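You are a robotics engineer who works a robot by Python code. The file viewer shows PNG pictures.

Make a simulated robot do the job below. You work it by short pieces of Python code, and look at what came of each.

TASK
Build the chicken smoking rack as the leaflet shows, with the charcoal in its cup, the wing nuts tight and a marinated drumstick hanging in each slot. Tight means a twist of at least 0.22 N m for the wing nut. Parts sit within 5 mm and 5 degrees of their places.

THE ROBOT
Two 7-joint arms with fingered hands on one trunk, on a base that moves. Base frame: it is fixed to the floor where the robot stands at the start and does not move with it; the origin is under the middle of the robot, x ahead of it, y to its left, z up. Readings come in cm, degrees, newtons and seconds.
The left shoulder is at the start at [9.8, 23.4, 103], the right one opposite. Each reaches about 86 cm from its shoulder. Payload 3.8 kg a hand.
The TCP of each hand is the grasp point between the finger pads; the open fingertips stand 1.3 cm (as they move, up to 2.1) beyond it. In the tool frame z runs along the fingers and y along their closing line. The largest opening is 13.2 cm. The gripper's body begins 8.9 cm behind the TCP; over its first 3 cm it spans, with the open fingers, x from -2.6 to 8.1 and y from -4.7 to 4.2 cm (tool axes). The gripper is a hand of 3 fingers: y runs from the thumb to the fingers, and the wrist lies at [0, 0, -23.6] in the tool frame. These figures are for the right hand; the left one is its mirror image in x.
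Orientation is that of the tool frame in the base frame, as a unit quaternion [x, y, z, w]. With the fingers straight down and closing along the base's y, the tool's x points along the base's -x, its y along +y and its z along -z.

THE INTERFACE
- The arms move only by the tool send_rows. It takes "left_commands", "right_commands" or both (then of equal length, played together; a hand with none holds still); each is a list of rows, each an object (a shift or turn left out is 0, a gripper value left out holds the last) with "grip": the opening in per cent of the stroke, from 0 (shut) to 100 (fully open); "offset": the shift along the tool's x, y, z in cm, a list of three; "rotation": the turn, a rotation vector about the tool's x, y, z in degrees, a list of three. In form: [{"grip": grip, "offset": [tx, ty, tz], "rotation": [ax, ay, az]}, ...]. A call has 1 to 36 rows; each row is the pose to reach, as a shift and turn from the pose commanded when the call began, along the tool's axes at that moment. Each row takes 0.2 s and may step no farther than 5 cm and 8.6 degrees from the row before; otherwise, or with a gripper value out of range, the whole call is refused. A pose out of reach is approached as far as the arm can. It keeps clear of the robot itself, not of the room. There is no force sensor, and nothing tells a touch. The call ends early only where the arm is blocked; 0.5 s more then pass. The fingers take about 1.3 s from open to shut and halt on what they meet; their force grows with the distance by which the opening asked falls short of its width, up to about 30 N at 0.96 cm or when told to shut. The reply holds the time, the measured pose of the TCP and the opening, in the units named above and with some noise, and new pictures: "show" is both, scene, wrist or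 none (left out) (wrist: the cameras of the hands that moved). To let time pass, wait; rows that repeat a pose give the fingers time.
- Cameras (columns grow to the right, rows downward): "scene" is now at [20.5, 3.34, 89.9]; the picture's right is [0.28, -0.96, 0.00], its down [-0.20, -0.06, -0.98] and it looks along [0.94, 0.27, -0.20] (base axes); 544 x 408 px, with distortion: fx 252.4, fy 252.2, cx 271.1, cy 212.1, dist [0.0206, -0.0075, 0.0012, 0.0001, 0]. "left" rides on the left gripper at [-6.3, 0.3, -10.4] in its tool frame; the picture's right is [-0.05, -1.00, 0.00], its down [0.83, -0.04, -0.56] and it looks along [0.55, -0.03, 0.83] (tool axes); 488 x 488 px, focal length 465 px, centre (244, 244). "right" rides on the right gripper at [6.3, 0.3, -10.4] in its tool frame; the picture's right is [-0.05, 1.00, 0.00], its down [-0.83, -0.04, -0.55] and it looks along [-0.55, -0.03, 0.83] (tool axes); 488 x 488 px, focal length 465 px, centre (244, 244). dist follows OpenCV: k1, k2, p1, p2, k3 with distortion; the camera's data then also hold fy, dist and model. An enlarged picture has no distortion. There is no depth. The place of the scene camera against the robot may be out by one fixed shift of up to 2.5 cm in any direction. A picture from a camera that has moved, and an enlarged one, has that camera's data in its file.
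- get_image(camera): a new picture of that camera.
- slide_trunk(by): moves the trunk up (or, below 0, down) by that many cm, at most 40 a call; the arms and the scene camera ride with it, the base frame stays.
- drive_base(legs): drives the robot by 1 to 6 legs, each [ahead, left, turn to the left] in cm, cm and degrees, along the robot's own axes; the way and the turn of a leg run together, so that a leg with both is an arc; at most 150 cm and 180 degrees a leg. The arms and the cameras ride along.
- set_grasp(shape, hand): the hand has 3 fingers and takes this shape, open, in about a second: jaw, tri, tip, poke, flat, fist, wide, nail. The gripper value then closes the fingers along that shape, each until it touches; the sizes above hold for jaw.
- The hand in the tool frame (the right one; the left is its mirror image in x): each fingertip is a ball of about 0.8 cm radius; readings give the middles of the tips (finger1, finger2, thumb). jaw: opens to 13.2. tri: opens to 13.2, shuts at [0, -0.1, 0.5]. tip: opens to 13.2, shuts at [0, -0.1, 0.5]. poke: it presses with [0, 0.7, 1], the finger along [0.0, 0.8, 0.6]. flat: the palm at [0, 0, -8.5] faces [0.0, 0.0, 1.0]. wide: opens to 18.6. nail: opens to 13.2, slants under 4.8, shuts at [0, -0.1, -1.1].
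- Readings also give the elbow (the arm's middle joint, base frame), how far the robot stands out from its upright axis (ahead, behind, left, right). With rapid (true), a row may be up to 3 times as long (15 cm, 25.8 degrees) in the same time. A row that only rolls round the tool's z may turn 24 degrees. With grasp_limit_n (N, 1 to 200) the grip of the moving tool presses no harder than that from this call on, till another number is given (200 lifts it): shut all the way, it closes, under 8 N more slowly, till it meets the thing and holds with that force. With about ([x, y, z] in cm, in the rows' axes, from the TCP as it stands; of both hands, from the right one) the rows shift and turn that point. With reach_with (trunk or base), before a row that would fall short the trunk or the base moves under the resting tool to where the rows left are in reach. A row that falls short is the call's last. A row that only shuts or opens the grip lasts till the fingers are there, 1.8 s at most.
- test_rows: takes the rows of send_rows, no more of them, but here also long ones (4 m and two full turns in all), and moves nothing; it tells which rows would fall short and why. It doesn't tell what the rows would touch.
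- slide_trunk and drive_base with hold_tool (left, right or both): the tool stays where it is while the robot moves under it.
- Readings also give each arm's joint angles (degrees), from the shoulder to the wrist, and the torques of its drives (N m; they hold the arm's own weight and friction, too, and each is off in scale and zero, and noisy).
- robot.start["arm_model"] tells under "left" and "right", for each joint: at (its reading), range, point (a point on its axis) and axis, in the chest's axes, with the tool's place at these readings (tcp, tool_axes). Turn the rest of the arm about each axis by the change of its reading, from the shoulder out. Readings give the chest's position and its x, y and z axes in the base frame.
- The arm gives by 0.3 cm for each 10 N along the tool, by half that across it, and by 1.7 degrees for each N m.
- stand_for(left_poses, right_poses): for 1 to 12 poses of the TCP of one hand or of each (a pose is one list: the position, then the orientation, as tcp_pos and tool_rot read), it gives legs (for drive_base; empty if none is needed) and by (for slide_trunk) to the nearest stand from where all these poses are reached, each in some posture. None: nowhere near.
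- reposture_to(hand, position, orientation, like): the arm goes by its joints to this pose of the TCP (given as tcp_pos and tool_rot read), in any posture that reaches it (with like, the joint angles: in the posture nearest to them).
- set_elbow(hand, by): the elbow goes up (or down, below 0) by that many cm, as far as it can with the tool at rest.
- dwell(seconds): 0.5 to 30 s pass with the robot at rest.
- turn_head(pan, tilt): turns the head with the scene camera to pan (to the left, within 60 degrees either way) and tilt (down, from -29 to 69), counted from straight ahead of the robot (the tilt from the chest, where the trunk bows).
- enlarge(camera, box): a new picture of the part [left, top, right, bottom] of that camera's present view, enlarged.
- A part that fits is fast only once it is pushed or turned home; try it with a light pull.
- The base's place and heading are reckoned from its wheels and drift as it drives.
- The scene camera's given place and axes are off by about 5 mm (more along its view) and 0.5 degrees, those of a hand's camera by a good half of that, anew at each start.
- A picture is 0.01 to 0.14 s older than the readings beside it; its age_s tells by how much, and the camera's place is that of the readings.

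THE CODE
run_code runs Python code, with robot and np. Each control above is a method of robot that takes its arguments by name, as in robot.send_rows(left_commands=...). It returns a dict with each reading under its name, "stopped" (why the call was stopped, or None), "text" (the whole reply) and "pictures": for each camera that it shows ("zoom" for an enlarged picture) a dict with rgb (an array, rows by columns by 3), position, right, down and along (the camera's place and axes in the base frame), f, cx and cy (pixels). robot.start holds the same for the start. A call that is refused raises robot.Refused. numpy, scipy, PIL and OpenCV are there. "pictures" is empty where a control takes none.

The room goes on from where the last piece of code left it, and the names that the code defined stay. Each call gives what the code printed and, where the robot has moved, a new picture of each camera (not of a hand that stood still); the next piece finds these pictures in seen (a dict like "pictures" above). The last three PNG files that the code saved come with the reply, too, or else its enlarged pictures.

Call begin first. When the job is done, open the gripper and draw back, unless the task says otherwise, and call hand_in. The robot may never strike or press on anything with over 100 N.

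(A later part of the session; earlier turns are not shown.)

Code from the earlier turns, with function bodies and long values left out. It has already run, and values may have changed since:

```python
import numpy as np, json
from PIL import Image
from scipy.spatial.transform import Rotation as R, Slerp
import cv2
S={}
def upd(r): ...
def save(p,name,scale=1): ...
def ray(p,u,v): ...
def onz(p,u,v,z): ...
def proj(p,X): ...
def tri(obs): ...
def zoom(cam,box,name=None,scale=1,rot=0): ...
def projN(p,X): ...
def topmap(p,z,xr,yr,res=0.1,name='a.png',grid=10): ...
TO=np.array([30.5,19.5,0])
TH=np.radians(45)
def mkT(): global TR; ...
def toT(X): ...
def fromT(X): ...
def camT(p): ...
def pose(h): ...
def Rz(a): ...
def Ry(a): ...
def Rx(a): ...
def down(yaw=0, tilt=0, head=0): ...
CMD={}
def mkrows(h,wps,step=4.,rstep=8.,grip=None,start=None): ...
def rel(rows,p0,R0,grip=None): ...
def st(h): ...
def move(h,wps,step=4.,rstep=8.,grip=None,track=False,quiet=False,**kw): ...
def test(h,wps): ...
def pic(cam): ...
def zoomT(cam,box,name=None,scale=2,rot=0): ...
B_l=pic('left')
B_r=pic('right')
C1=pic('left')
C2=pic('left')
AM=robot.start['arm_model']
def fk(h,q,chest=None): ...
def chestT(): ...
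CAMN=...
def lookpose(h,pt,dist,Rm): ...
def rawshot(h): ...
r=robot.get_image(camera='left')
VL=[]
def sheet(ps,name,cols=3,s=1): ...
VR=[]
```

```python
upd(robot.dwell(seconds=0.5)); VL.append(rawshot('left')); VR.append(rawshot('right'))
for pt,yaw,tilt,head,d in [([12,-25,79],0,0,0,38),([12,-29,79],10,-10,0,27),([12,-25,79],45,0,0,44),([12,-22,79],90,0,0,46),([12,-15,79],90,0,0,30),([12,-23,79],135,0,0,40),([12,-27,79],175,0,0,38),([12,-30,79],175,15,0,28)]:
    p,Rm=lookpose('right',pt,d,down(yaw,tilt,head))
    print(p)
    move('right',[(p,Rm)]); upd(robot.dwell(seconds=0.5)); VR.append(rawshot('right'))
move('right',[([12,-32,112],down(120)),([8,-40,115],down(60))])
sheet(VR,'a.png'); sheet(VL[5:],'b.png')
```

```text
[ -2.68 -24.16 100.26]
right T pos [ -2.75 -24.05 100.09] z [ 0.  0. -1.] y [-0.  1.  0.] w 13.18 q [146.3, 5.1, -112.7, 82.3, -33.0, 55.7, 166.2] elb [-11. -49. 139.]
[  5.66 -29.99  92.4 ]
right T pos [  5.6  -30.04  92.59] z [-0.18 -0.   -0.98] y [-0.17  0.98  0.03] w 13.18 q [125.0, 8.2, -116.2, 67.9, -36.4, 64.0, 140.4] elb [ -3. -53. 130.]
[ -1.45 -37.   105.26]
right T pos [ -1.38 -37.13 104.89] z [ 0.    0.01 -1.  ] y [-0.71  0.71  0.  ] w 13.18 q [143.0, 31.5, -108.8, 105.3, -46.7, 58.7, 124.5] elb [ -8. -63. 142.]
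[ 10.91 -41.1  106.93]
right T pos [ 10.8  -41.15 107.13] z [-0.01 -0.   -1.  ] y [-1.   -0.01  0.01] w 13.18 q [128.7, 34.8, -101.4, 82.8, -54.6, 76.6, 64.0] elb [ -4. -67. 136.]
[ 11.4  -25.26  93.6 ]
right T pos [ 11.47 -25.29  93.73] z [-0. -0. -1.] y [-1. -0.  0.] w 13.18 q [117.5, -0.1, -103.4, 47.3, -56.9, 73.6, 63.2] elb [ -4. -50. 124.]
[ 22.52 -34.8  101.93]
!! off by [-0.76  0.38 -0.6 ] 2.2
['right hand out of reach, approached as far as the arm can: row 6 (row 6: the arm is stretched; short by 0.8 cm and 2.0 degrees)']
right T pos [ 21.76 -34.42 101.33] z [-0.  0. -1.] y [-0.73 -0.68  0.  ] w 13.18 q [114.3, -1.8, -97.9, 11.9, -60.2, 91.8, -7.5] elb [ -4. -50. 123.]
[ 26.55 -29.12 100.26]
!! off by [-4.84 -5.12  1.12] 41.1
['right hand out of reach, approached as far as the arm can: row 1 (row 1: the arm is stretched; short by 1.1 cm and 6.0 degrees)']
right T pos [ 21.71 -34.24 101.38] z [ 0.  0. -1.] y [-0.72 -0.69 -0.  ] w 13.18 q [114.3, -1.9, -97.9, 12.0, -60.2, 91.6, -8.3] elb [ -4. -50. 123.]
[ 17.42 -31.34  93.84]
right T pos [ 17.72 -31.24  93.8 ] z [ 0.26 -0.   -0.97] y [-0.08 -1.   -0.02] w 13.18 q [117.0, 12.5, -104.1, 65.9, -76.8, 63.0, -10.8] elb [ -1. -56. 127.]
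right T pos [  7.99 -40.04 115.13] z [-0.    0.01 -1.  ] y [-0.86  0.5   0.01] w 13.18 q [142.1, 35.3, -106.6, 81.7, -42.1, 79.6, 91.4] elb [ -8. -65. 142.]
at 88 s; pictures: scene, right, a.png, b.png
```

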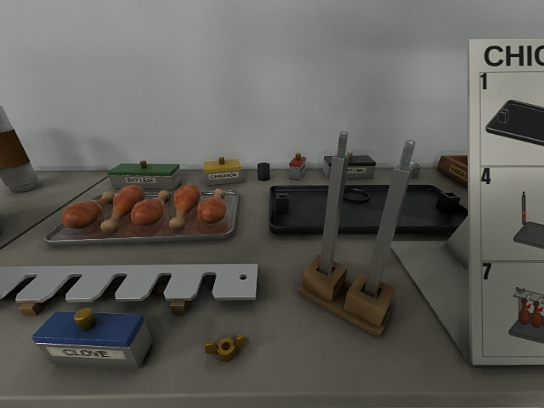

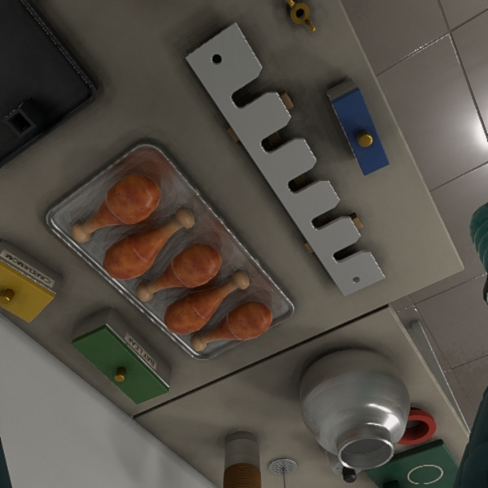

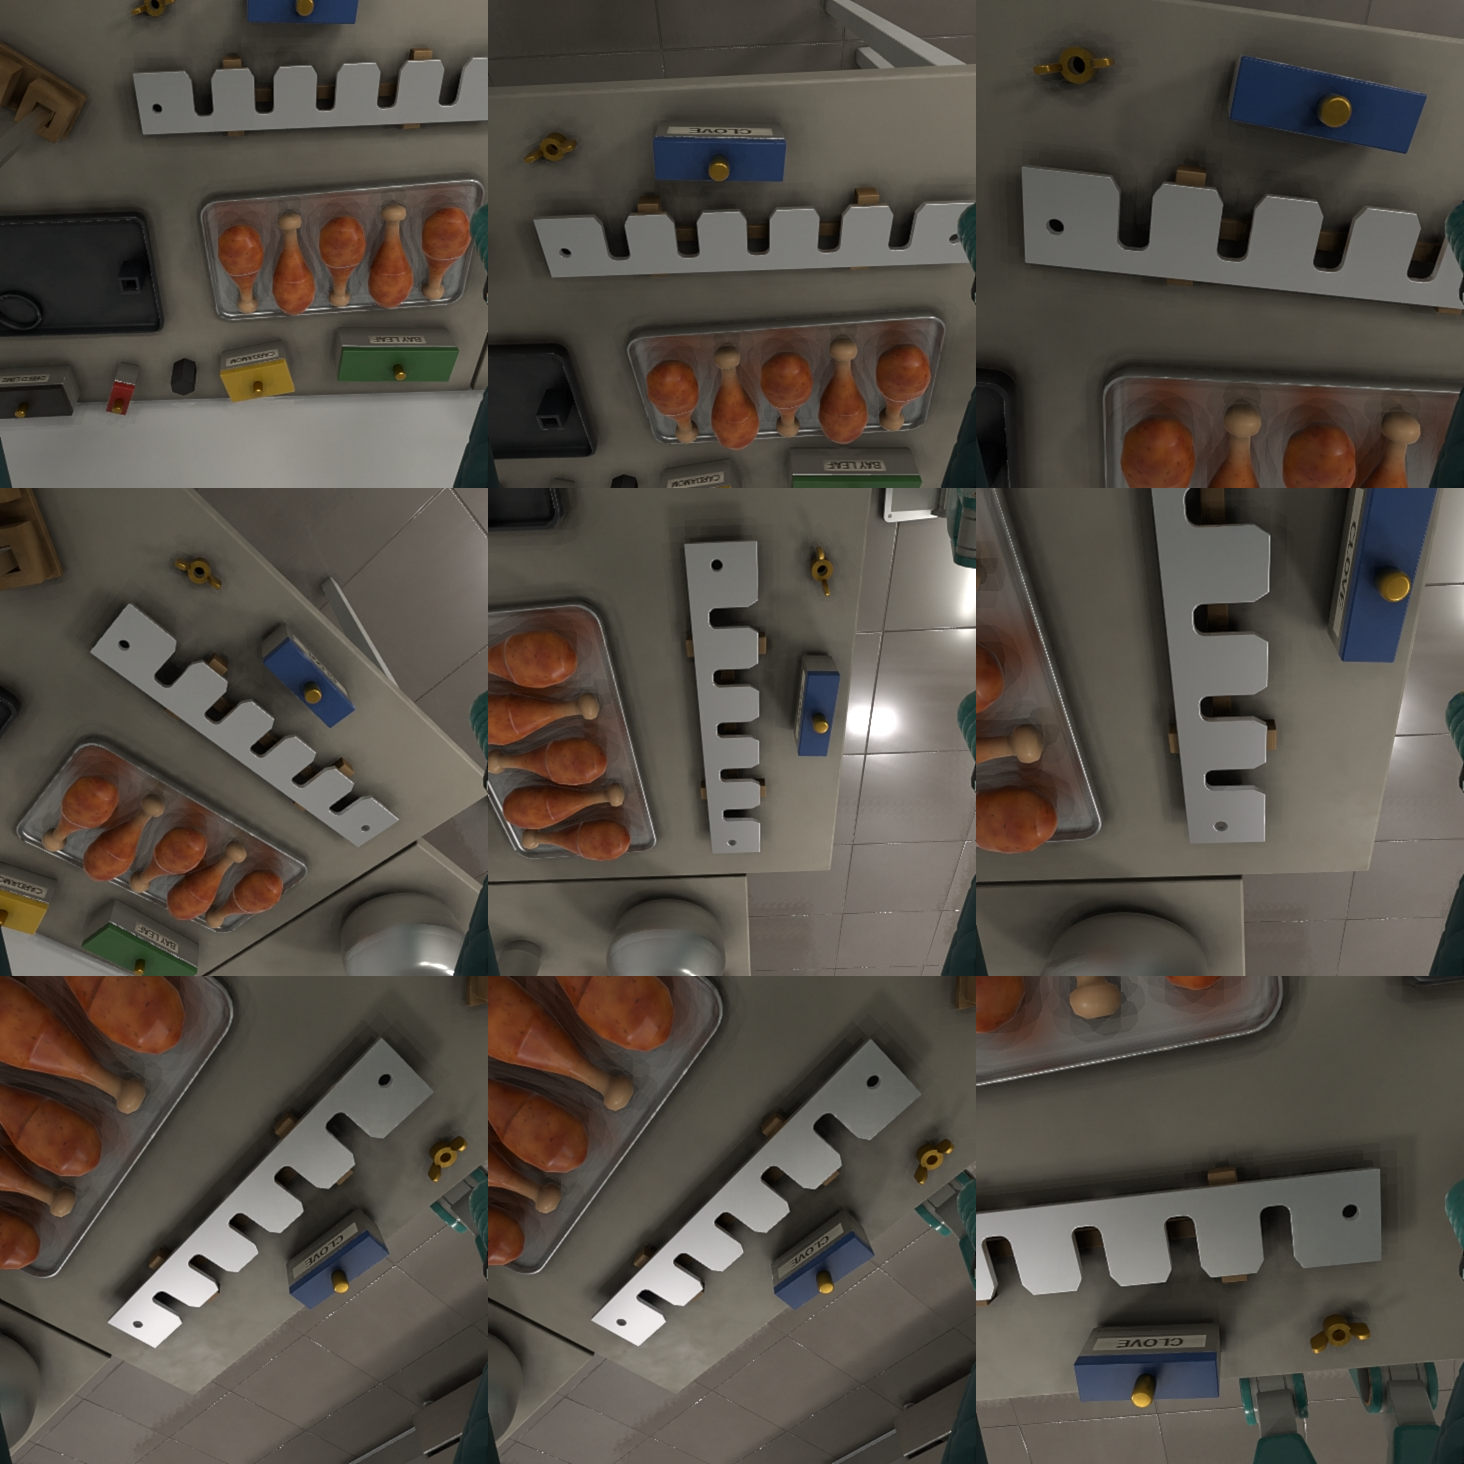

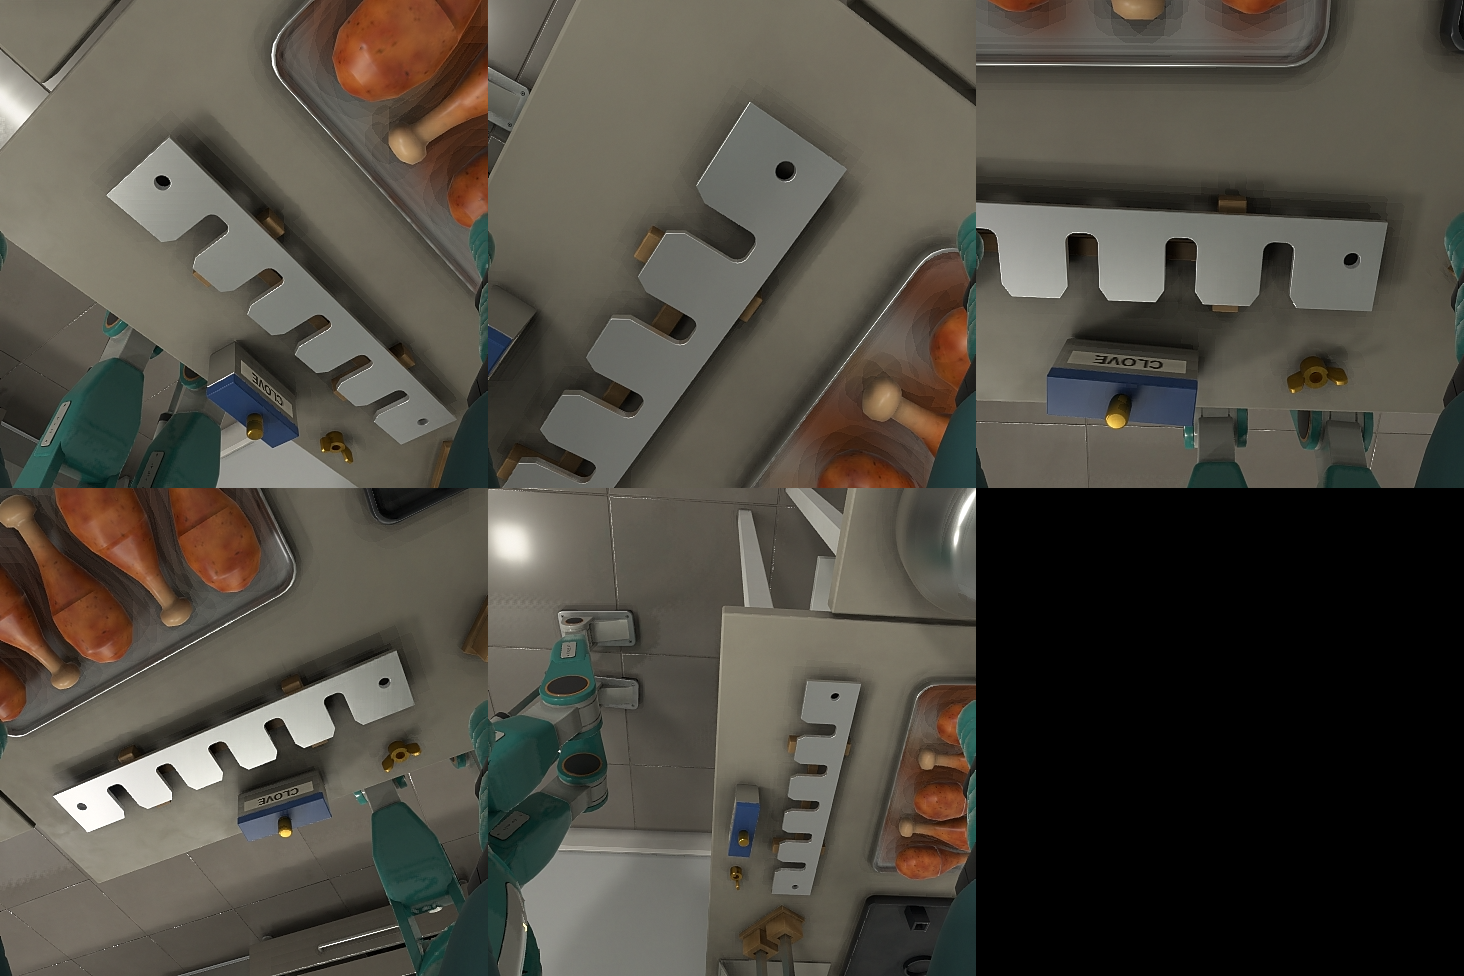

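```python
hR=tri([(VR[0],157,108),(VR[1],565-488,252),(VR[3],124,644-488),(VR[4],717-488,565-488),(VR[6],385,1080-976),(VR[8],1350-976,1212-976)])
hL=tri([(VR[3],365,828-488),(VR[4],732-488,843-488),(VR[5],1220-976,826-488),(VR[6],137,1324-976)])
print(hR,hL)
hRl=tri([(VL[0],436,261),(VL[1],573-488,320),(VL[2],1007-976,247),(VL[7],1351-976,260)])
hLl=tri([(VL[0],55,242),(VL[1],900-488,168),(VL[2],1410-976,256),(VL[6],785-488,171)])
print(hRl,hLl)
zb=(hR[0][2]+hL[0][2])/2
topmap(VR[4],zb,(6,18),(-43,-2),0.03,'a.png',0)
```

```text
(array([ 11.92, -38.19,  79.52]), [0.31, 0.2, 0.22, 0.15, 0.29, 0.31]) (array([12.44, -7.  , 79.76]), [0.13, 0.06, 0.13, 0.25])
(array([ 11.8 , -37.6 ,  80.43]), [0.36, 0.19, 0.34, 0.2]) (array([12.18, -7.34, 80.28]), [0.44, 0.07, 0.32, 0.13])
at 88 s; pictures: a.png
```

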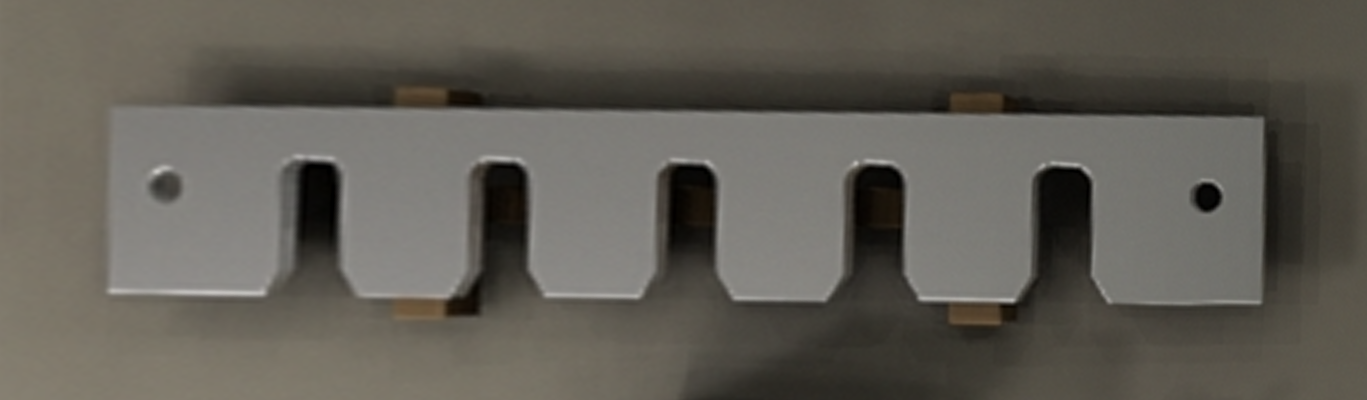

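```python
from scipy.optimize import least_squares
from scipy.ndimage import map_coordinates, gaussian_filter
def corr(p,c):
    # c: 3 shift (cm) and 3 turn (deg) in the camera's own axes
    q=dict(p); A=np.array([p['right'],p['down'],p['along']]).T
    U,_,Vt=np.linalg.svd(A);A=U@Vt
    q['position']=p['position']+A@c[:3]; A2=A@R.from_rotvec(np.radians(c[3:6])).as_matrix()
    q['right'],q['down'],q['along']=A2.T
    return q
def barmodel(b):
    x,y,z,yaw,L,W,pit,sw,sd=b   # origin: middle of back edge; local x toward back, y along
    pts=[];nrm=[]
    for t in np.linspace(-L/2+.5,L/2-.5,30): pts.append([0,t]);nrm.append([1,0])
    for s in(-1,1):
        for t in np.linspace(.5,W-.5,7): pts.append([-t,s*L/2]);nrm.append([0,s])
        for t in np.linspace(.5,3.8,5): pts.append([-W,s*(L/2-t)]);nrm.append([-1,0])
    for k in range(-2,3):
        for s in(-1,1):
            for t in np.linspace(2.3,4.4,3): pts.append([-t,k*pit+s*sw/2]);nrm.append([0,-s])
        pts.append([-sd,k*pit]);nrm.append([-1,0])
    for k in(-1.5,-.5,.5,1.5):
        for t in(-1,0,1): pts.append([-W,k*pit+t]);nrm.append([-1,0])
    pts=np.c_[np.array(pts),np.zeros(len(pts))];nrm=np.c_[np.array(nrm,float),np.zeros(len(nrm))]
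    return pts@Rz(yaw).T+[x,y,z],nrm@Rz(yaw).T
def gray(p,s=0.6):
    return gaussian_filter(p['rgb'].astype(float)[:,:,2],s)
def findedges(p,pts,nrm,rng,g=None,sign=-1,thr=6):
    g=gray(p) if g is None else g
    u,v=projN(p,pts); u2,v2=projN(p,pts+nrm*0.05)
    tg=np.cross(nrm,[0,0,1]); u3,v3=projN(p,pts+tg*0.05)
    n=np.c_[-(v3-v),u3-u]; n/=np.linalg.norm(n,axis=1)[:,None]; n*=np.sign(n[:,0]*(u2-u)+n[:,1]*(v2-v))[:,None]
    ts=np.arange(-rng,rng+.01,.1); out=[]
    H,W=g.shape
    for i in range(len(pts)):
        if not(rng+2<u[i]<W-rng-2 and rng+2<v[i]<H-rng-2): continue
        pr=np.mean([map_coordinates(g,[v[i]+ts*n[i,1]+k*n[i,0],u[i]+ts*n[i,0]-k*n[i,1]],order=3,prefilter=False) for k in(-1,0,1)],0)
        d=sign*np.gradient(pr,.1); j=np.argmax(d)
        if d[j]>thr and 0<j<len(ts)-1: out.append((i,u[i]+ts[j]*n[i,0],v[i]+ts[j]*n[i,1],n[i,0],n[i,1]))
    return np.array(out)
views=[('r',p) for p in VR]+[('l',p) for p in VL]
G=[gray(p) for _,p in views]
b=np.array([14.7,-22.6,79.8,-0.6,34.4,5.6,5.6,1.8,1.5]); cr=np.zeros(6); cl=np.zeros(6); dv=np.zeros((len(views),6))
def unpack(x): return x[:9],x[9:15],x[15:21],x[21:].reshape(-1,6)
for it,rng in enumerate([10,8,5,3,2.5]):
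    pts,nrm=barmodel(b); E=[]
    for k,(h,p) in enumerate(views):
        q=corr(corr(p,cr if h=='r' else cl),dv[k])
        e=findedges(q,pts,nrm,rng,G[k])
        idx=e[:,0].astype(int); far=np.einsum('ij,ij->i',pts[idx]-q['position'],nrm[idx])>0.5
        E.append(e[far])
    def res(x):
        b,cr,cl,dv=unpack(x); pts,_=barmodel(b); o=[]
        for k,(h,p) in enumerate(views):
            q=corr(corr(p,cr if h=='r' else cl),dv[k]); e=E[k]
            u,v=projN(q,pts[e[:,0].astype(int)]); o.append(((u-e[:,1])*e[:,3]+(v-e[:,2])*e[:,4])/0.5)
        o+= [cr/.4,cl/.4,(dv/[.03,.03,.03,.06,.06,.06]).ravel()]
        return np.concatenate(o)
    s=least_squares(res,np.r_[b,cr,cl,dv.ravel()],loss='soft_l1',max_nfev=15)
    b,cr,cl,dv=unpack(s.x); n=sum(len(e) for e in E)
    print(it,n,np.median(np.abs(s.fun[:n]))*.5,b,cr,cl)
print(dv)
cov=np.linalg.inv(s.jac.T@s.jac); print(np.sqrt(np.diag(cov))[:21])
```

```text
0 945 0.09621208489977284 [ 14.42 -22.52  79.81  -0.54  34.39   5.61   5.6    1.77   1.54] [0.21 0.16 0.2  0.06 0.1  0.04] [ 0.18 -0.33 -0.25 -0.03  0.16  0.11]
1 962 0.08442097760982156 [ 14.41 -22.5   79.8   -0.59  34.41   5.62   5.6    1.78   1.54] [0.25 0.22 0.19 0.14 0.05 0.07] [ 0.2  -0.42 -0.24 -0.14  0.15  0.18]
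2 966 0.09688021763120597 [ 14.41 -22.5   79.8   -0.59  34.42   5.62   5.6    1.78   1.54] [0.25 0.22 0.18 0.14 0.05 0.07] [ 0.2  -0.42 -0.25 -0.15  0.14  0.18]
3 968 0.09798377595269953 [ 14.41 -22.5   79.8   -0.58  34.41   5.62   5.6    1.78   1.54] [0.25 0.22 0.18 0.14 0.05 0.06] [ 0.2  -0.42 -0.24 -0.14  0.14  0.17]
4 969 0.09814542456411947 [ 14.41 -22.5   79.8   -0.59  34.42   5.62   5.6    1.78   1.54] [0.25 0.22 0.18 0.14 0.05 0.07] [ 0.2  -0.42 -0.25 -0.15  0.14  0.18]
[[ 0.02  0.01 -0.03 -0.    0.17  0.04]
 [-0.    0.01  0.   -0.01 -0.01  0.03]
 [-0.    0.04  0.   -0.07 -0.01  0.04]
 [ 0.03 -0.    0.02  0.04  0.08 -0.04]
 [-0.01  0.01 -0.   -0.06 -0.03  0.  ]
 [ 0.    0.03 -0.03 -0.09  0.   -0.  ]
 [ 0.   -0.03  0.01  0.06  0.01 -0.03]
 [-0.01 -0.04 -0.01  0.08 -0.05 -0.01]
 [-0.02 -0.02  0.04  0.05 -0.03 -0.03]
 [ 0.01  0.02  0.02 -0.08  0.01 -0.09]
 [-0.04 -0.01  0.03  0.04 -0.12  0.05]
 [ 0.05  0.01 -0.07 -0.02  0.12  0.  ]
 [ 0.01 -0.02  0.    0.04  0.02  0.  ]
 [-0.03 -0.01  0.02  0.07 -0.09 -0.  ]
 [-0.03 -0.01  0.01  0.01 -0.11  0.05]
 [-0.02  0.02  0.01 -0.02 -0.02 -0.02]
 [ 0.01 -0.01 -0.01  0.02  0.02  0.04]
 [ 0.01 -0.   -0.03 -0.01  0.03 -0.04]
 [ 0.01  0.   -0.01 -0.06  0.11 -0.  ]]
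[0.02 0.02 0.13 0.12 0.05 0.01 0.01 0.01 0.01 0.05 0.08 0.13 0.07 0.08
 0.11 0.05 0.07 0.13 0.07 0.08 0.11]
at 88 s; pictures: none, as the robot has not moved
```

```python
CAL={'right':cr.copy(),'left':cl.copy(),'scene':np.zeros(6)}
def shot(h,name=None,scale=2):
    p=corr(camT(robot.get_image(camera=h)['pictures'][h]),CAL[h])
    if name: save(p,name,scale)
    return p
def zshot(h,box,name=None,scale=2):
    p=corr(camT(zoom(h,box)),CAL[h])
    if name: save(p,name,scale)
    return p
move('right',[([10,-48,112],down(0))])
move('left',[([5,0,120],down(90,55,-90))])
p=shot('left')
im=cv2.resize(p['rgb'],None,fx=2,fy=2,interpolation=cv2.INTER_CUBIC)
_,_,P,_=fk('right',S['right_joint angles'])
for X in list(P[2:])+[pose('right')[0]]:
    uv=proj(p,X)*2; d=(X-p['position'])@p['along']
    cv2.circle(im,tuple(int(a) for a in uv),int(2*465*5/d),(255,0,0),1)
Image.fromarray(im).rotate(180).save('a.png')
```

```text
right T pos [ 10.26 -48.03 112.  ] z [ 0. -0. -1.] y [ 0.  1. -0.] w 13.18 q [144.9, 40.8, -123.7, 88.8, -36.6, 69.6, 138.8] elb [-10. -68. 144.]
left T pos [  4.98   0.01 120.13] z [ 0.   -0.82 -0.57] y [-1. -0. -0.] w 13.19 q [115.1, 99.9, -107.9, 68.5, -16.0, 101.2, -3.1] elb [-23.  11. 130.]
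at 92 s; pictures: scene, right, left, a.png
```

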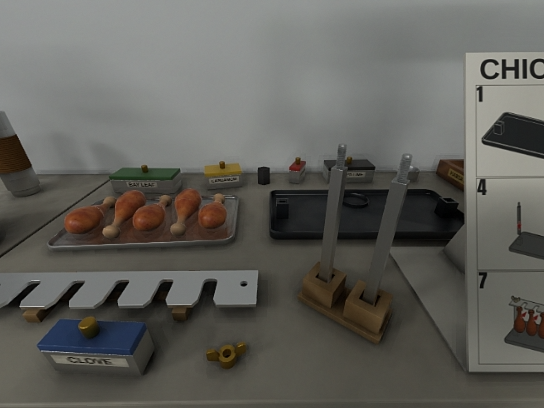

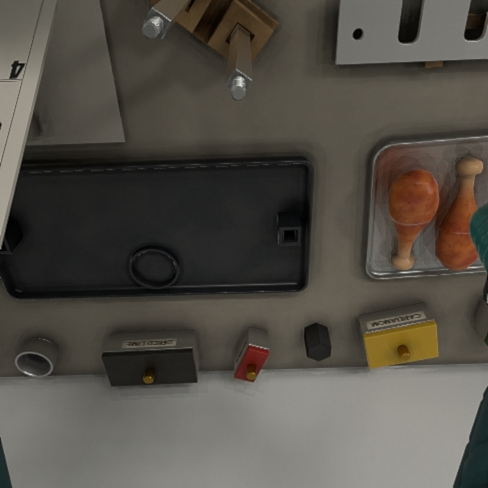

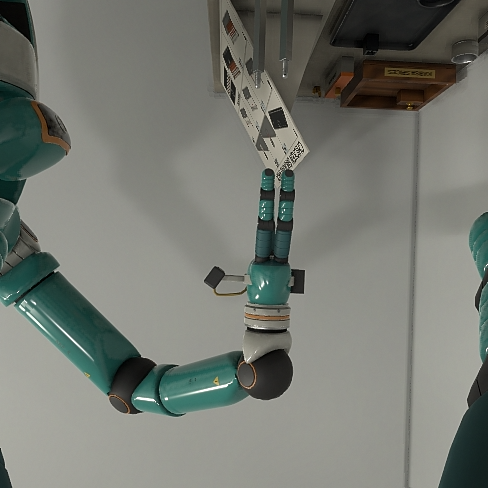

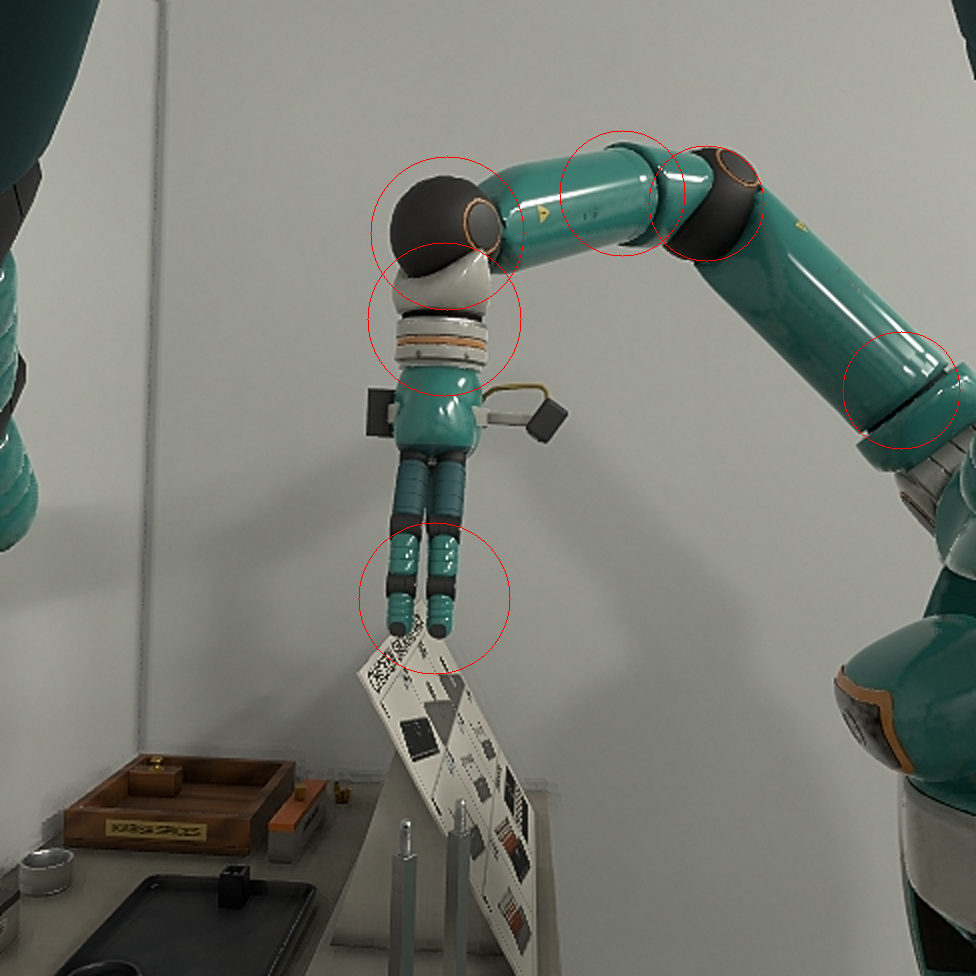

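```python
move('left',[([0,8,112],down(90))])
D1=shot('right')
move('right',[([0,-62,114],down(0))]); upd(robot.dwell(seconds=0.5)); D2=shot('right')
move('right',[([22,-68,114],down(20))]); upd(robot.dwell(seconds=0.5)); D3=shot('right')
move('right',[([24,-42,112],down(-35))]); upd(robot.dwell(seconds=0.5)); D4=shot('right')
sheet([D1,D2,D3,D4],'a.png',2,1.5)
```

```text
left T pos [  0.1    7.99 111.93] z [-0.01  0.   -1.  ] y [-1.   -0.01  0.01] w 13.19 q [120.8, 110.0, -100.5, 100.4, -71.8, 99.4, 14.2] elb [-29.  12. 130.]
right T pos [ -0.07 -61.91 113.61] z [-0.   -0.01 -1.  ] y [ 0.    1.   -0.01] w 13.18 q [151.1, 73.5, -121.9, 118.7, -50.3, 76.1, 145.4] elb [-19. -85. 143.]
right T pos [ 21.95 -68.04 114.19] z [-0.01  0.   -1.  ] y [-0.34  0.94  0.  ] w 13.18 q [124.8, 51.9, -114.9, 57.2, -50.7, 89.2, 90.9] elb [ -7. -77. 136.]
!! off by [-0.04 -1.62  0.1 ] 3.4
['right hand out of reach, approached as far as the arm can: row 7 (row 7: the arm is stretched; short by 1.6 cm and 3.0 degrees)']
right T pos [ 23.96 -43.62 112.1 ] z [-0.  0. -1.] y [0.52 0.85 0.  ] w 13.18 q [120.8, 9.0, -117.2, 12.3, -39.5, 99.3, 147.0] elb [ -3. -54. 129.]
at 101 s; pictures: scene, right, left, a.png
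```

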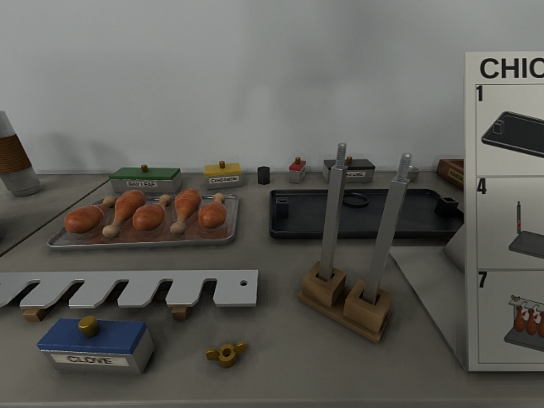

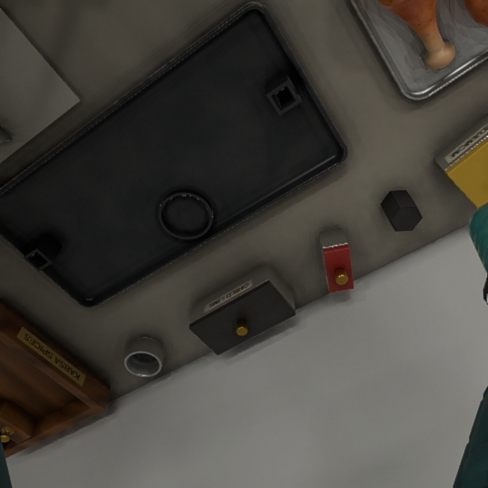

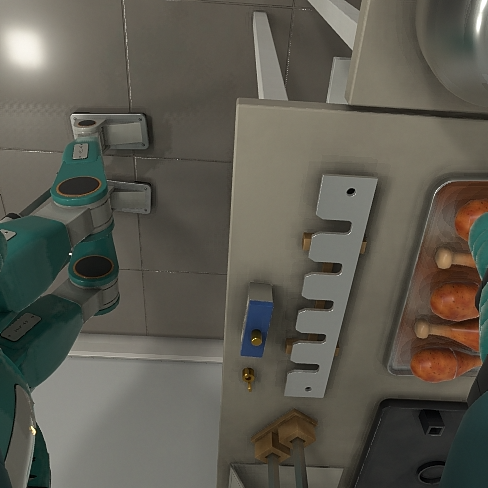

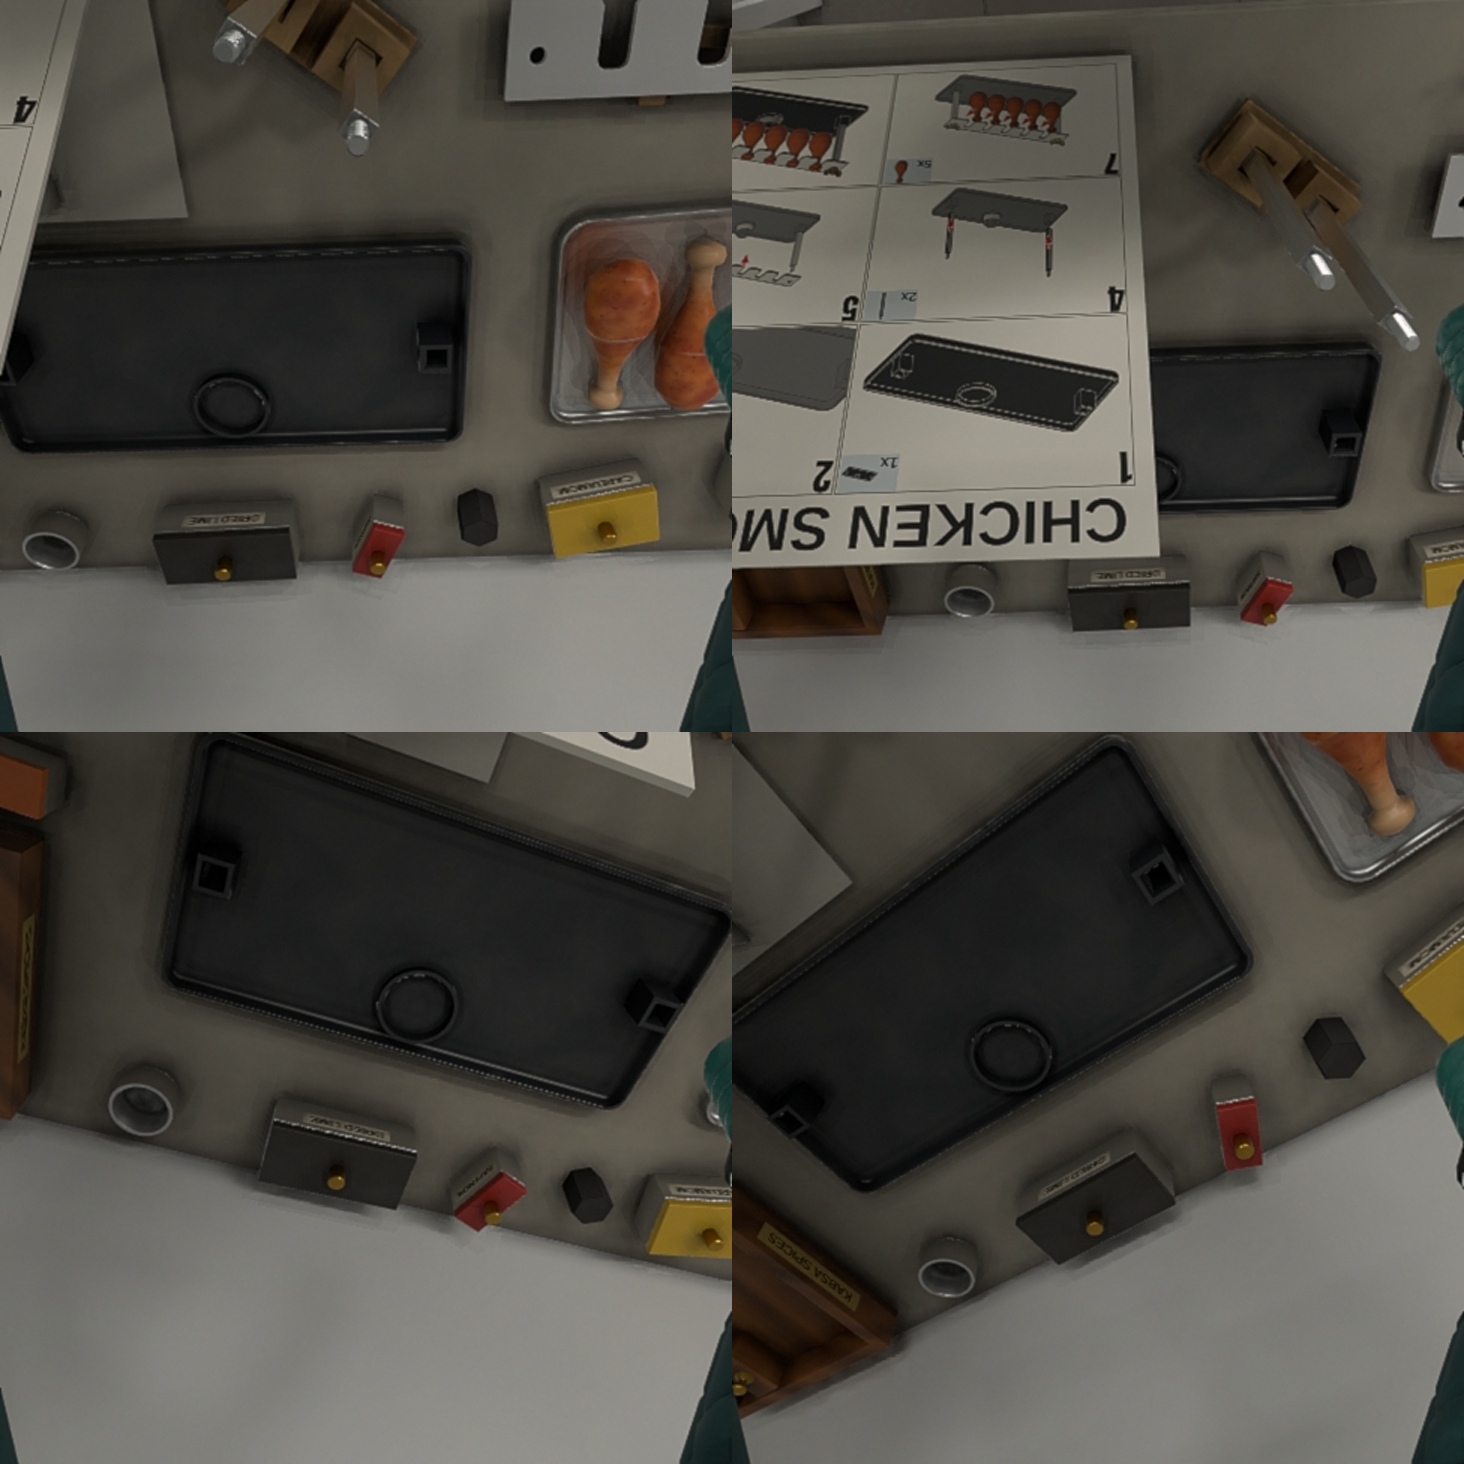

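```python
def sh(ps,s,cols,pts,W=488):
    o=[]
    for u,v in pts:
        c=int(u//(W*s)); r_=int(v//(W*s)); o.append((ps[r_*cols+c],(u-c*W*s+.5)/s-.5,(v-r_*W*s+.5)/s-.5))
    return o
Ds=[D1,D2,D3,D4]
LM={}
for n,pts in dict(cup=[(52,547),(969,599),(141,1108),(947,1275)],ring=[(232,407),(417,1007),(1010,1056)],
   sockL=[(435,357),(1346,443),(659,1015),(1157,878)],sockR=[(214,876),(792,1121)],
   limeknob=[(223,572),(1131,623),(336,1181),(1094,1227)],redknob=[(378,568),(1270,618),(493,1217),(1244,1149)],
   coal=[(479,529),(1357,582),(593,1205),(1338,1061)],post1=[(358,144),(1411,341)],post2=[(231,47),(1325,281)],
   leafTL=[(1159,554),(694,785)],standBL=[(187,217),(490,782),(852,882)]).items():
    X,e=tri(sh(Ds,1.5,2,pts)); LM[n]=X; print(n,X,e)
ZT=LM['standBL'][2]
Brc=corr(B_r,CAL['right'])
print('leaf LL',onz(D2,(1131-732)/1.5,56/1.5,78.5))
print('leaf TR',onz(Brc,100,423,LM['leafTL'][2]))
print('nut2',onz(Brc,217.5,276,78.9),'corner',onz(Brc,401,341,77.8), 'stand corner',onz(Brc,182.5,254,78))
print('wall',onz(D3,20/1.5,(1118-732)/1.5,77.8),onz(D3,720/1.5,(1277-732)/1.5,77.8))
```

```text
cup [ 50.18 -77.25  80.09] [0.12, 0.04, 0.13, 0.05]
ring [ 36.47 -59.38  78.84] [0.02, 0.04, 0.03]
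sockL [ 31.03 -43.71  81.31] [0.09, 0.07, 0.09, 0.08]
sockR [ 30.77 -74.85  81.03] [0.02, 0.02]
limeknob [ 50.11 -61.5   83.5 ] [0.06, 0.03, 0.08, 0.03]
redknob [ 50.06 -48.55  83.53] [0.07, 0.04, 0.06, 0.1]
coal [ 48.45 -40.03  81.22] [0.02, 0.17, 0.14, 0.2]
post1 [ 11.47 -48.    97.08] [0.0, 0.0]
post2 [  8.18 -52.18  96.85] [0.13, 0.13]
leafTL [ 16.77 -60.08 104.44] [0.01, 0.01]
standBL [ 21.08 -60.    78.19] [0.08, 0.02, 0.07]
leaf LL [  1.91 -59.88  78.5 ]
leaf TR [  16.34 -101.66  104.44]
nut2 [  25.52 -104.06   78.9 ] corner [  55.12 -111.32   77.8 ] stand corner [  20.43 -102.12   78.  ]
wall [ 56.   -86.99  77.8 ] [ 55.78 -21.41  77.8 ]
at 101 s; pictures: none, as the robot has not moved
```

```python
ZT=77.8
def chest_at(X,Y,hd,z=117.6,pit=9.5,fx=-0.6):
    return np.array([X,Y,0])+Rz(hd)@np.array([fx,0,z]), Rz(hd)@Ry(pit)
def swivel(P):
    s=P[1];w=P[5];e=P[3]; a=(w-s)/np.linalg.norm(w-s); up=np.array([0,0,1.])-a*a[2]; up/=np.linalg.norm(up)
    d=e-s; return np.degrees(np.arctan2(d@np.cross(up,a),d@up))   # 0: elbow up, +: to the left
def ik(h,p,Rm,chest,sw,q0=None):
    lim=np.array(AM[h]['range']); 
    if q0 is None: q0=np.array([120,45,-110,70,-50,80,0.])
    best=None
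    for q7 in ([q0[6]] if q0[6]!=0 else [-110,0,110]):
        q=np.clip(np.r_[q0[:6],q7],lim[:,0]+1.1,lim[:,1]-1.1)
        def f(q):
            pp,RR,P,A=fk(h,q,chest)
            return np.r_[pp-p,R.from_matrix(RR@Rm.T).as_rotvec()*20,0.01*(swivel(P)-sw)]
        s=least_squares(f,q,bounds=(lim[:,0]+1,lim[:,1]-1),max_nfev=40)
        if best is None or s.cost<best.cost: best=s
        if s.cost<1e-4: break
    return best.x,np.linalg.norm(best.fun[:6])
def spheres(h,q,chest):
    p,Rm,P,A=fk(h,q,chest); o=[]
    for a,b_,r_ in[(P[1],P[3],5),(P[3],P[5],4.3)]:
        for t in np.linspace(0,1,9): o.append((*(a+(b_-a)*t),r_))
    m=1 if h=='right' else -1
    for x,y,z,r_ in[(0,0,-20,3.6),(0,0,-16,3.6),(0,0,-12,4.2),(-3*m,0,-12,2.8),(6.6*m,0,-11,2.3),(0,3,-7,2.8),(0,-3,-7,2.2)]:
        o.append((*(p+Rm@[x,y,z]),r_))
    return np.array(o)
def clear(h,q,chest):
    o=spheres(h,q,chest); c=o[:,:3]; r_=o[:,3]
    a=np.array([1.9,0,78.3]);b_=np.array([16.7,0,104.5]); d=b_-a
    t=np.clip(((c-a)*[1,0,1])@d/(d@d),0,1); n=a+t[:,None]*d; n[:,1]=np.clip(c[:,1],-102,-60)
    return dict(leaf=round(float((np.linalg.norm(c-n,axis=1)-r_).min()),1),back=round(float((56-c[:,0]-r_).min()),1),side=round(float((c[:,1]+111.3-r_).min()),1))
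def plan(h,p,Rm,chest,sws=(0,-20,-40,-60)):
    for sw in sws:
        q,e=ik(h,np.array(p,float),Rm,chest,sw); P=fk(h,q,chest)[2]
        print('  sw',sw,round(swivel(P)),'err %.2f'%e,q.round(0),'elb',P[3].round(0),clear(h,q,chest))
print(swivel(fk('right',S['right_joint angles'])[2]),chestT()[0])
for X,Y in[(-18,-56)]:
    ch=chest_at(X,Y,0)
    for tilt in(10,20):
        print('cup',X,Y,tilt); plan('right',[50.2,-77.25,79.2],down(0,tilt,0),ch)
        print('ring'); plan('right',[36.5,-59.4,79.6],down(0,tilt,0),ch,(0,-40))
```

```text
-41.40447718906023 [-36.27 -41.9  118.11]
cup -18 -56 10
  sw 0 -18 err 0.23 [  90.   17. -146.   12.  -19.   58.   95.] elb [ 17. -79. 111.] {'leaf': 1.2, 'back': 2.4, 'side': 26.6}
  sw -20 -22 err 0.23 [  90.   17. -143.   12.  -22.   59.   95.] elb [ 17. -78. 110.] {'leaf': 1.0, 'back': 2.4, 'side': 26.6}
  sw -40 -40 err 0.22 [  89.   18. -128.   11.  -38.   60.   96.] elb [ 17. -78. 110.] {'leaf': 0.9, 'back': 2.4, 'side': 26.6}
  sw -60 -60 err 0.22 [  87.   18. -108.   11.  -59.   61.   98.] elb [ 17. -78. 110.] {'leaf': 0.8, 'back': 2.4, 'side': 26.6}
ring
  sw 0 -15 err 0.00 [ 118.   11. -146.   72.  -37.   29.  140.] elb [ 16. -71. 125.] {'leaf': 7.5, 'back': 15.8, 'side': 26.9}
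  sw -40 -40 err 0.00 [ 108.   21. -125.   73.  -71.   41.  156.] elb [ 18. -77. 122.] {'leaf': 7.4, 'back': 15.8, 'side': 26.8}
cup -18 -56 20
  sw 0 -18 err 0.00 [ 102.   26. -146.   47.  -32.   30.  109.] elb [ 18. -81. 119.] {'leaf': 8.0, 'back': 4.3, 'side': 25.0}
  sw -20 -20 err 0.00 [ 101.   26. -144.   47.  -34.   30.  110.] elb [ 18. -82. 119.] {'leaf': 8.0, 'back': 4.3, 'side': 24.7}
  sw -40 -40 err 0.00 [  96.   32. -125.   48.  -61.   37.  120.] elb [ 18. -85. 117.] {'leaf': 6.8, 'back': 4.3, 'side': 21.7}
  sw -60 -60 err 0.00 [  89.   35. -104.   48.  -82.   45.  124.] elb [ 17. -87. 114.] {'leaf': 4.7, 'back': 4.3, 'side': 19.4}
ring
  sw 0 -14 err 0.44 [ 120.   11. -146.   81.  -68.   21.  171.] elb [ 16. -70. 127.] {'leaf': 5.5, 'back': 17.6, 'side': 26.9}
  sw -40 -78 err 0.06 [  88.   31.  -92.   83. -117.   63.  171.] elb [ 17. -85. 113.] {'leaf': 2.3, 'back': 17.9, 'side': 21.7}
at 101 s; pictures: none, as the robot has not moved
```

```python
def base():
    x,y,hd=S['robot x, y, heading']; p=toT([x,y,0]); return p[0],p[1],hd-np.degrees(TH)
def drive_to(X,Y,hd=None,order='yx',**kw):
    x,y,h0=base(); d=Rz(h0).T@np.array([X-x,Y-y,0]); legs=[]
    if order=='yx': legs=[[0,d[1],0],[d[0],0,0]]
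    elif order=='xy': legs=[[d[0],0,0],[0,d[1],0]]
    else: legs=[[d[0],d[1],0]]
    if hd is not None: legs.append([0,0,hd-h0])
    legs=[[float(a) for a in l] for l in legs if max(abs(a) for a in l)>0.3]
    r=upd(robot.drive_base(legs=legs,**kw)); CMD.clear(); print('base',np.round(base(),2)); return r
def chk(h):
    ch=chestT(); q=S[h+'_joint angles']; print(h,'swivel',round(swivel(fk(h,q)[2])),clear(h,q,ch))
move('right',[([16,-58,116],down(10))])
r=drive_to(-17.5,-56)
st('right');st('left');chk('right');print(S['stands out'])
```

```text
right T pos [ 15.66 -57.83 115.98] z [ 0.  0. -1.] y [-0.18  0.98  0.  ] w 13.18 q [134.1, 51.7, -113.3, 77.0, -48.3, 84.4, 119.5] elb [ -9. -75. 141.]
base [-18.05 -55.27  -0.4 ]
right T pos [ 32.72 -71.23 116.09] z [ 0. -0. -1.] y [-0.17  0.98 -0.  ] w 13.18 q [134.1, 51.5, -113.4, 76.8, -48.2, 84.6, 119.8] elb [  9. -88. 140.]
left T pos [ 17.    -5.53 111.98] z [-0. -0. -1.] y [-1.   -0.01  0.  ] w 13.19 q [120.1, 110.0, -99.7, 100.2, -71.6, 99.5, 14.1] elb [-12.  -1. 130.]
right swivel -53 {'leaf': 21.3, 'back': 17.7, 'side': 17.8}
[55.7, 28.0, 60.9, 41.0]
at 106 s; pictures: scene, right, left
```

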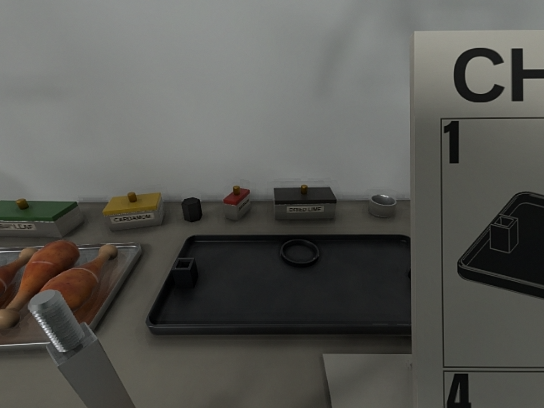

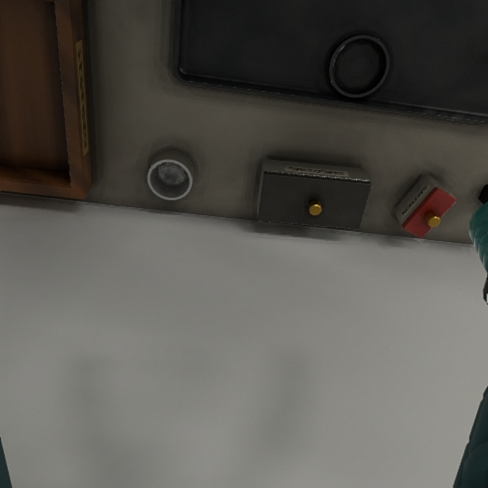

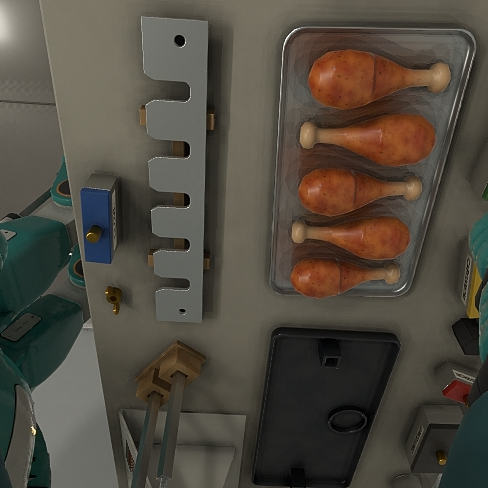

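```python
def rereg(obs,fixrot=False):
    # obs: (picture in current T, u, v, true T point)
    global TO,TH
    A=np.array([onz(p,u,v,X[2])[:2] for p,u,v,X in obs]); B=np.array([X[:2] for *_,X in obs])
    a=A-A.mean(0);b_=B-B.mean(0)
    th=0 if fixrot else np.arctan2((a[:,0]*b_[:,1]-a[:,1]*b_[:,0]).sum(),(a*b_).sum())
    Rm=Rz(np.degrees(th))[:2,:2]; t=B.mean(0)-Rm@A.mean(0)
    print('shift',B.mean(0)-A.mean(0),'rot',np.degrees(th).round(2),'res',np.linalg.norm(A@Rm.T+t-B,axis=1))
    TH=TH-th; mkT(); TO=TO-TR@np.r_[t,0]; CMD.clear()
pr=shot('right');pl=shot('left')
LM['holeL']=np.array([14.41,-22.5,79.8])+Rz(-.59)@[-2.3,15.5,0]; LM['holeR']=np.array([14.41,-22.5,79.8])+Rz(-.59)@[-2.3,-15.5,0]
print(onz(pl,179.5,41,79.8),LM['holeL'],onz(pl,182,311.5,79.8),LM['holeR'])
rereg([(pr,315,209.5,LM['limeknob']),(pr,433.5,222,LM['redknob']),(pr,359,66,LM['ring']),(pr,170,180,LM['cup']),(pl,179.5,41,LM['holeL']),(pl,182,311.5,LM['holeR'])])
print(base())
r=upd(robot.set_elbow(hand='right',by=5)); st('right');chk('right')
move('right',[([33,-62,102],down(20))]);chk('right')
E1=shot('right','a.png')
```

```text
[11.89 -6.99 79.8 ] [12.27 -6.98 79.8 ] [ 11.61 -37.99  79.8 ] [ 11.95 -37.98  79.8 ]
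shift [ 0.29 -0.13] rot -0.21 res [0.02 0.09 0.16 0.05 0.08 0.06]
(np.float64(-17.785829358765763), np.float64(-55.20933171415554), np.float64(-0.606988143359068))
right T pos [ 33.08 -71.29 116.02] z [ 0.  0. -1.] y [-0.17  0.99  0.  ] w 13.18 q [148.0, 41.4, -142.6, 76.3, -24.6, 74.0, 105.2] elb [  6. -83. 145.]
right swivel -25 {'leaf': 21.4, 'back': 17.1, 'side': 23.7}
right T pos [ 33.   -62.13 101.89] z [-0. -0. -1.] y [-0.35  0.94 -0.  ] w 13.18 q [132.3, 33.7, -127.5, 80.5, -39.1, 61.1, 113.9] elb [ 12. -80. 138.]
right swivel -34 {'leaf': 10.9, 'back': 17.3, 'side': 26.6}
at 109 s; pictures: scene, right, a.png
```

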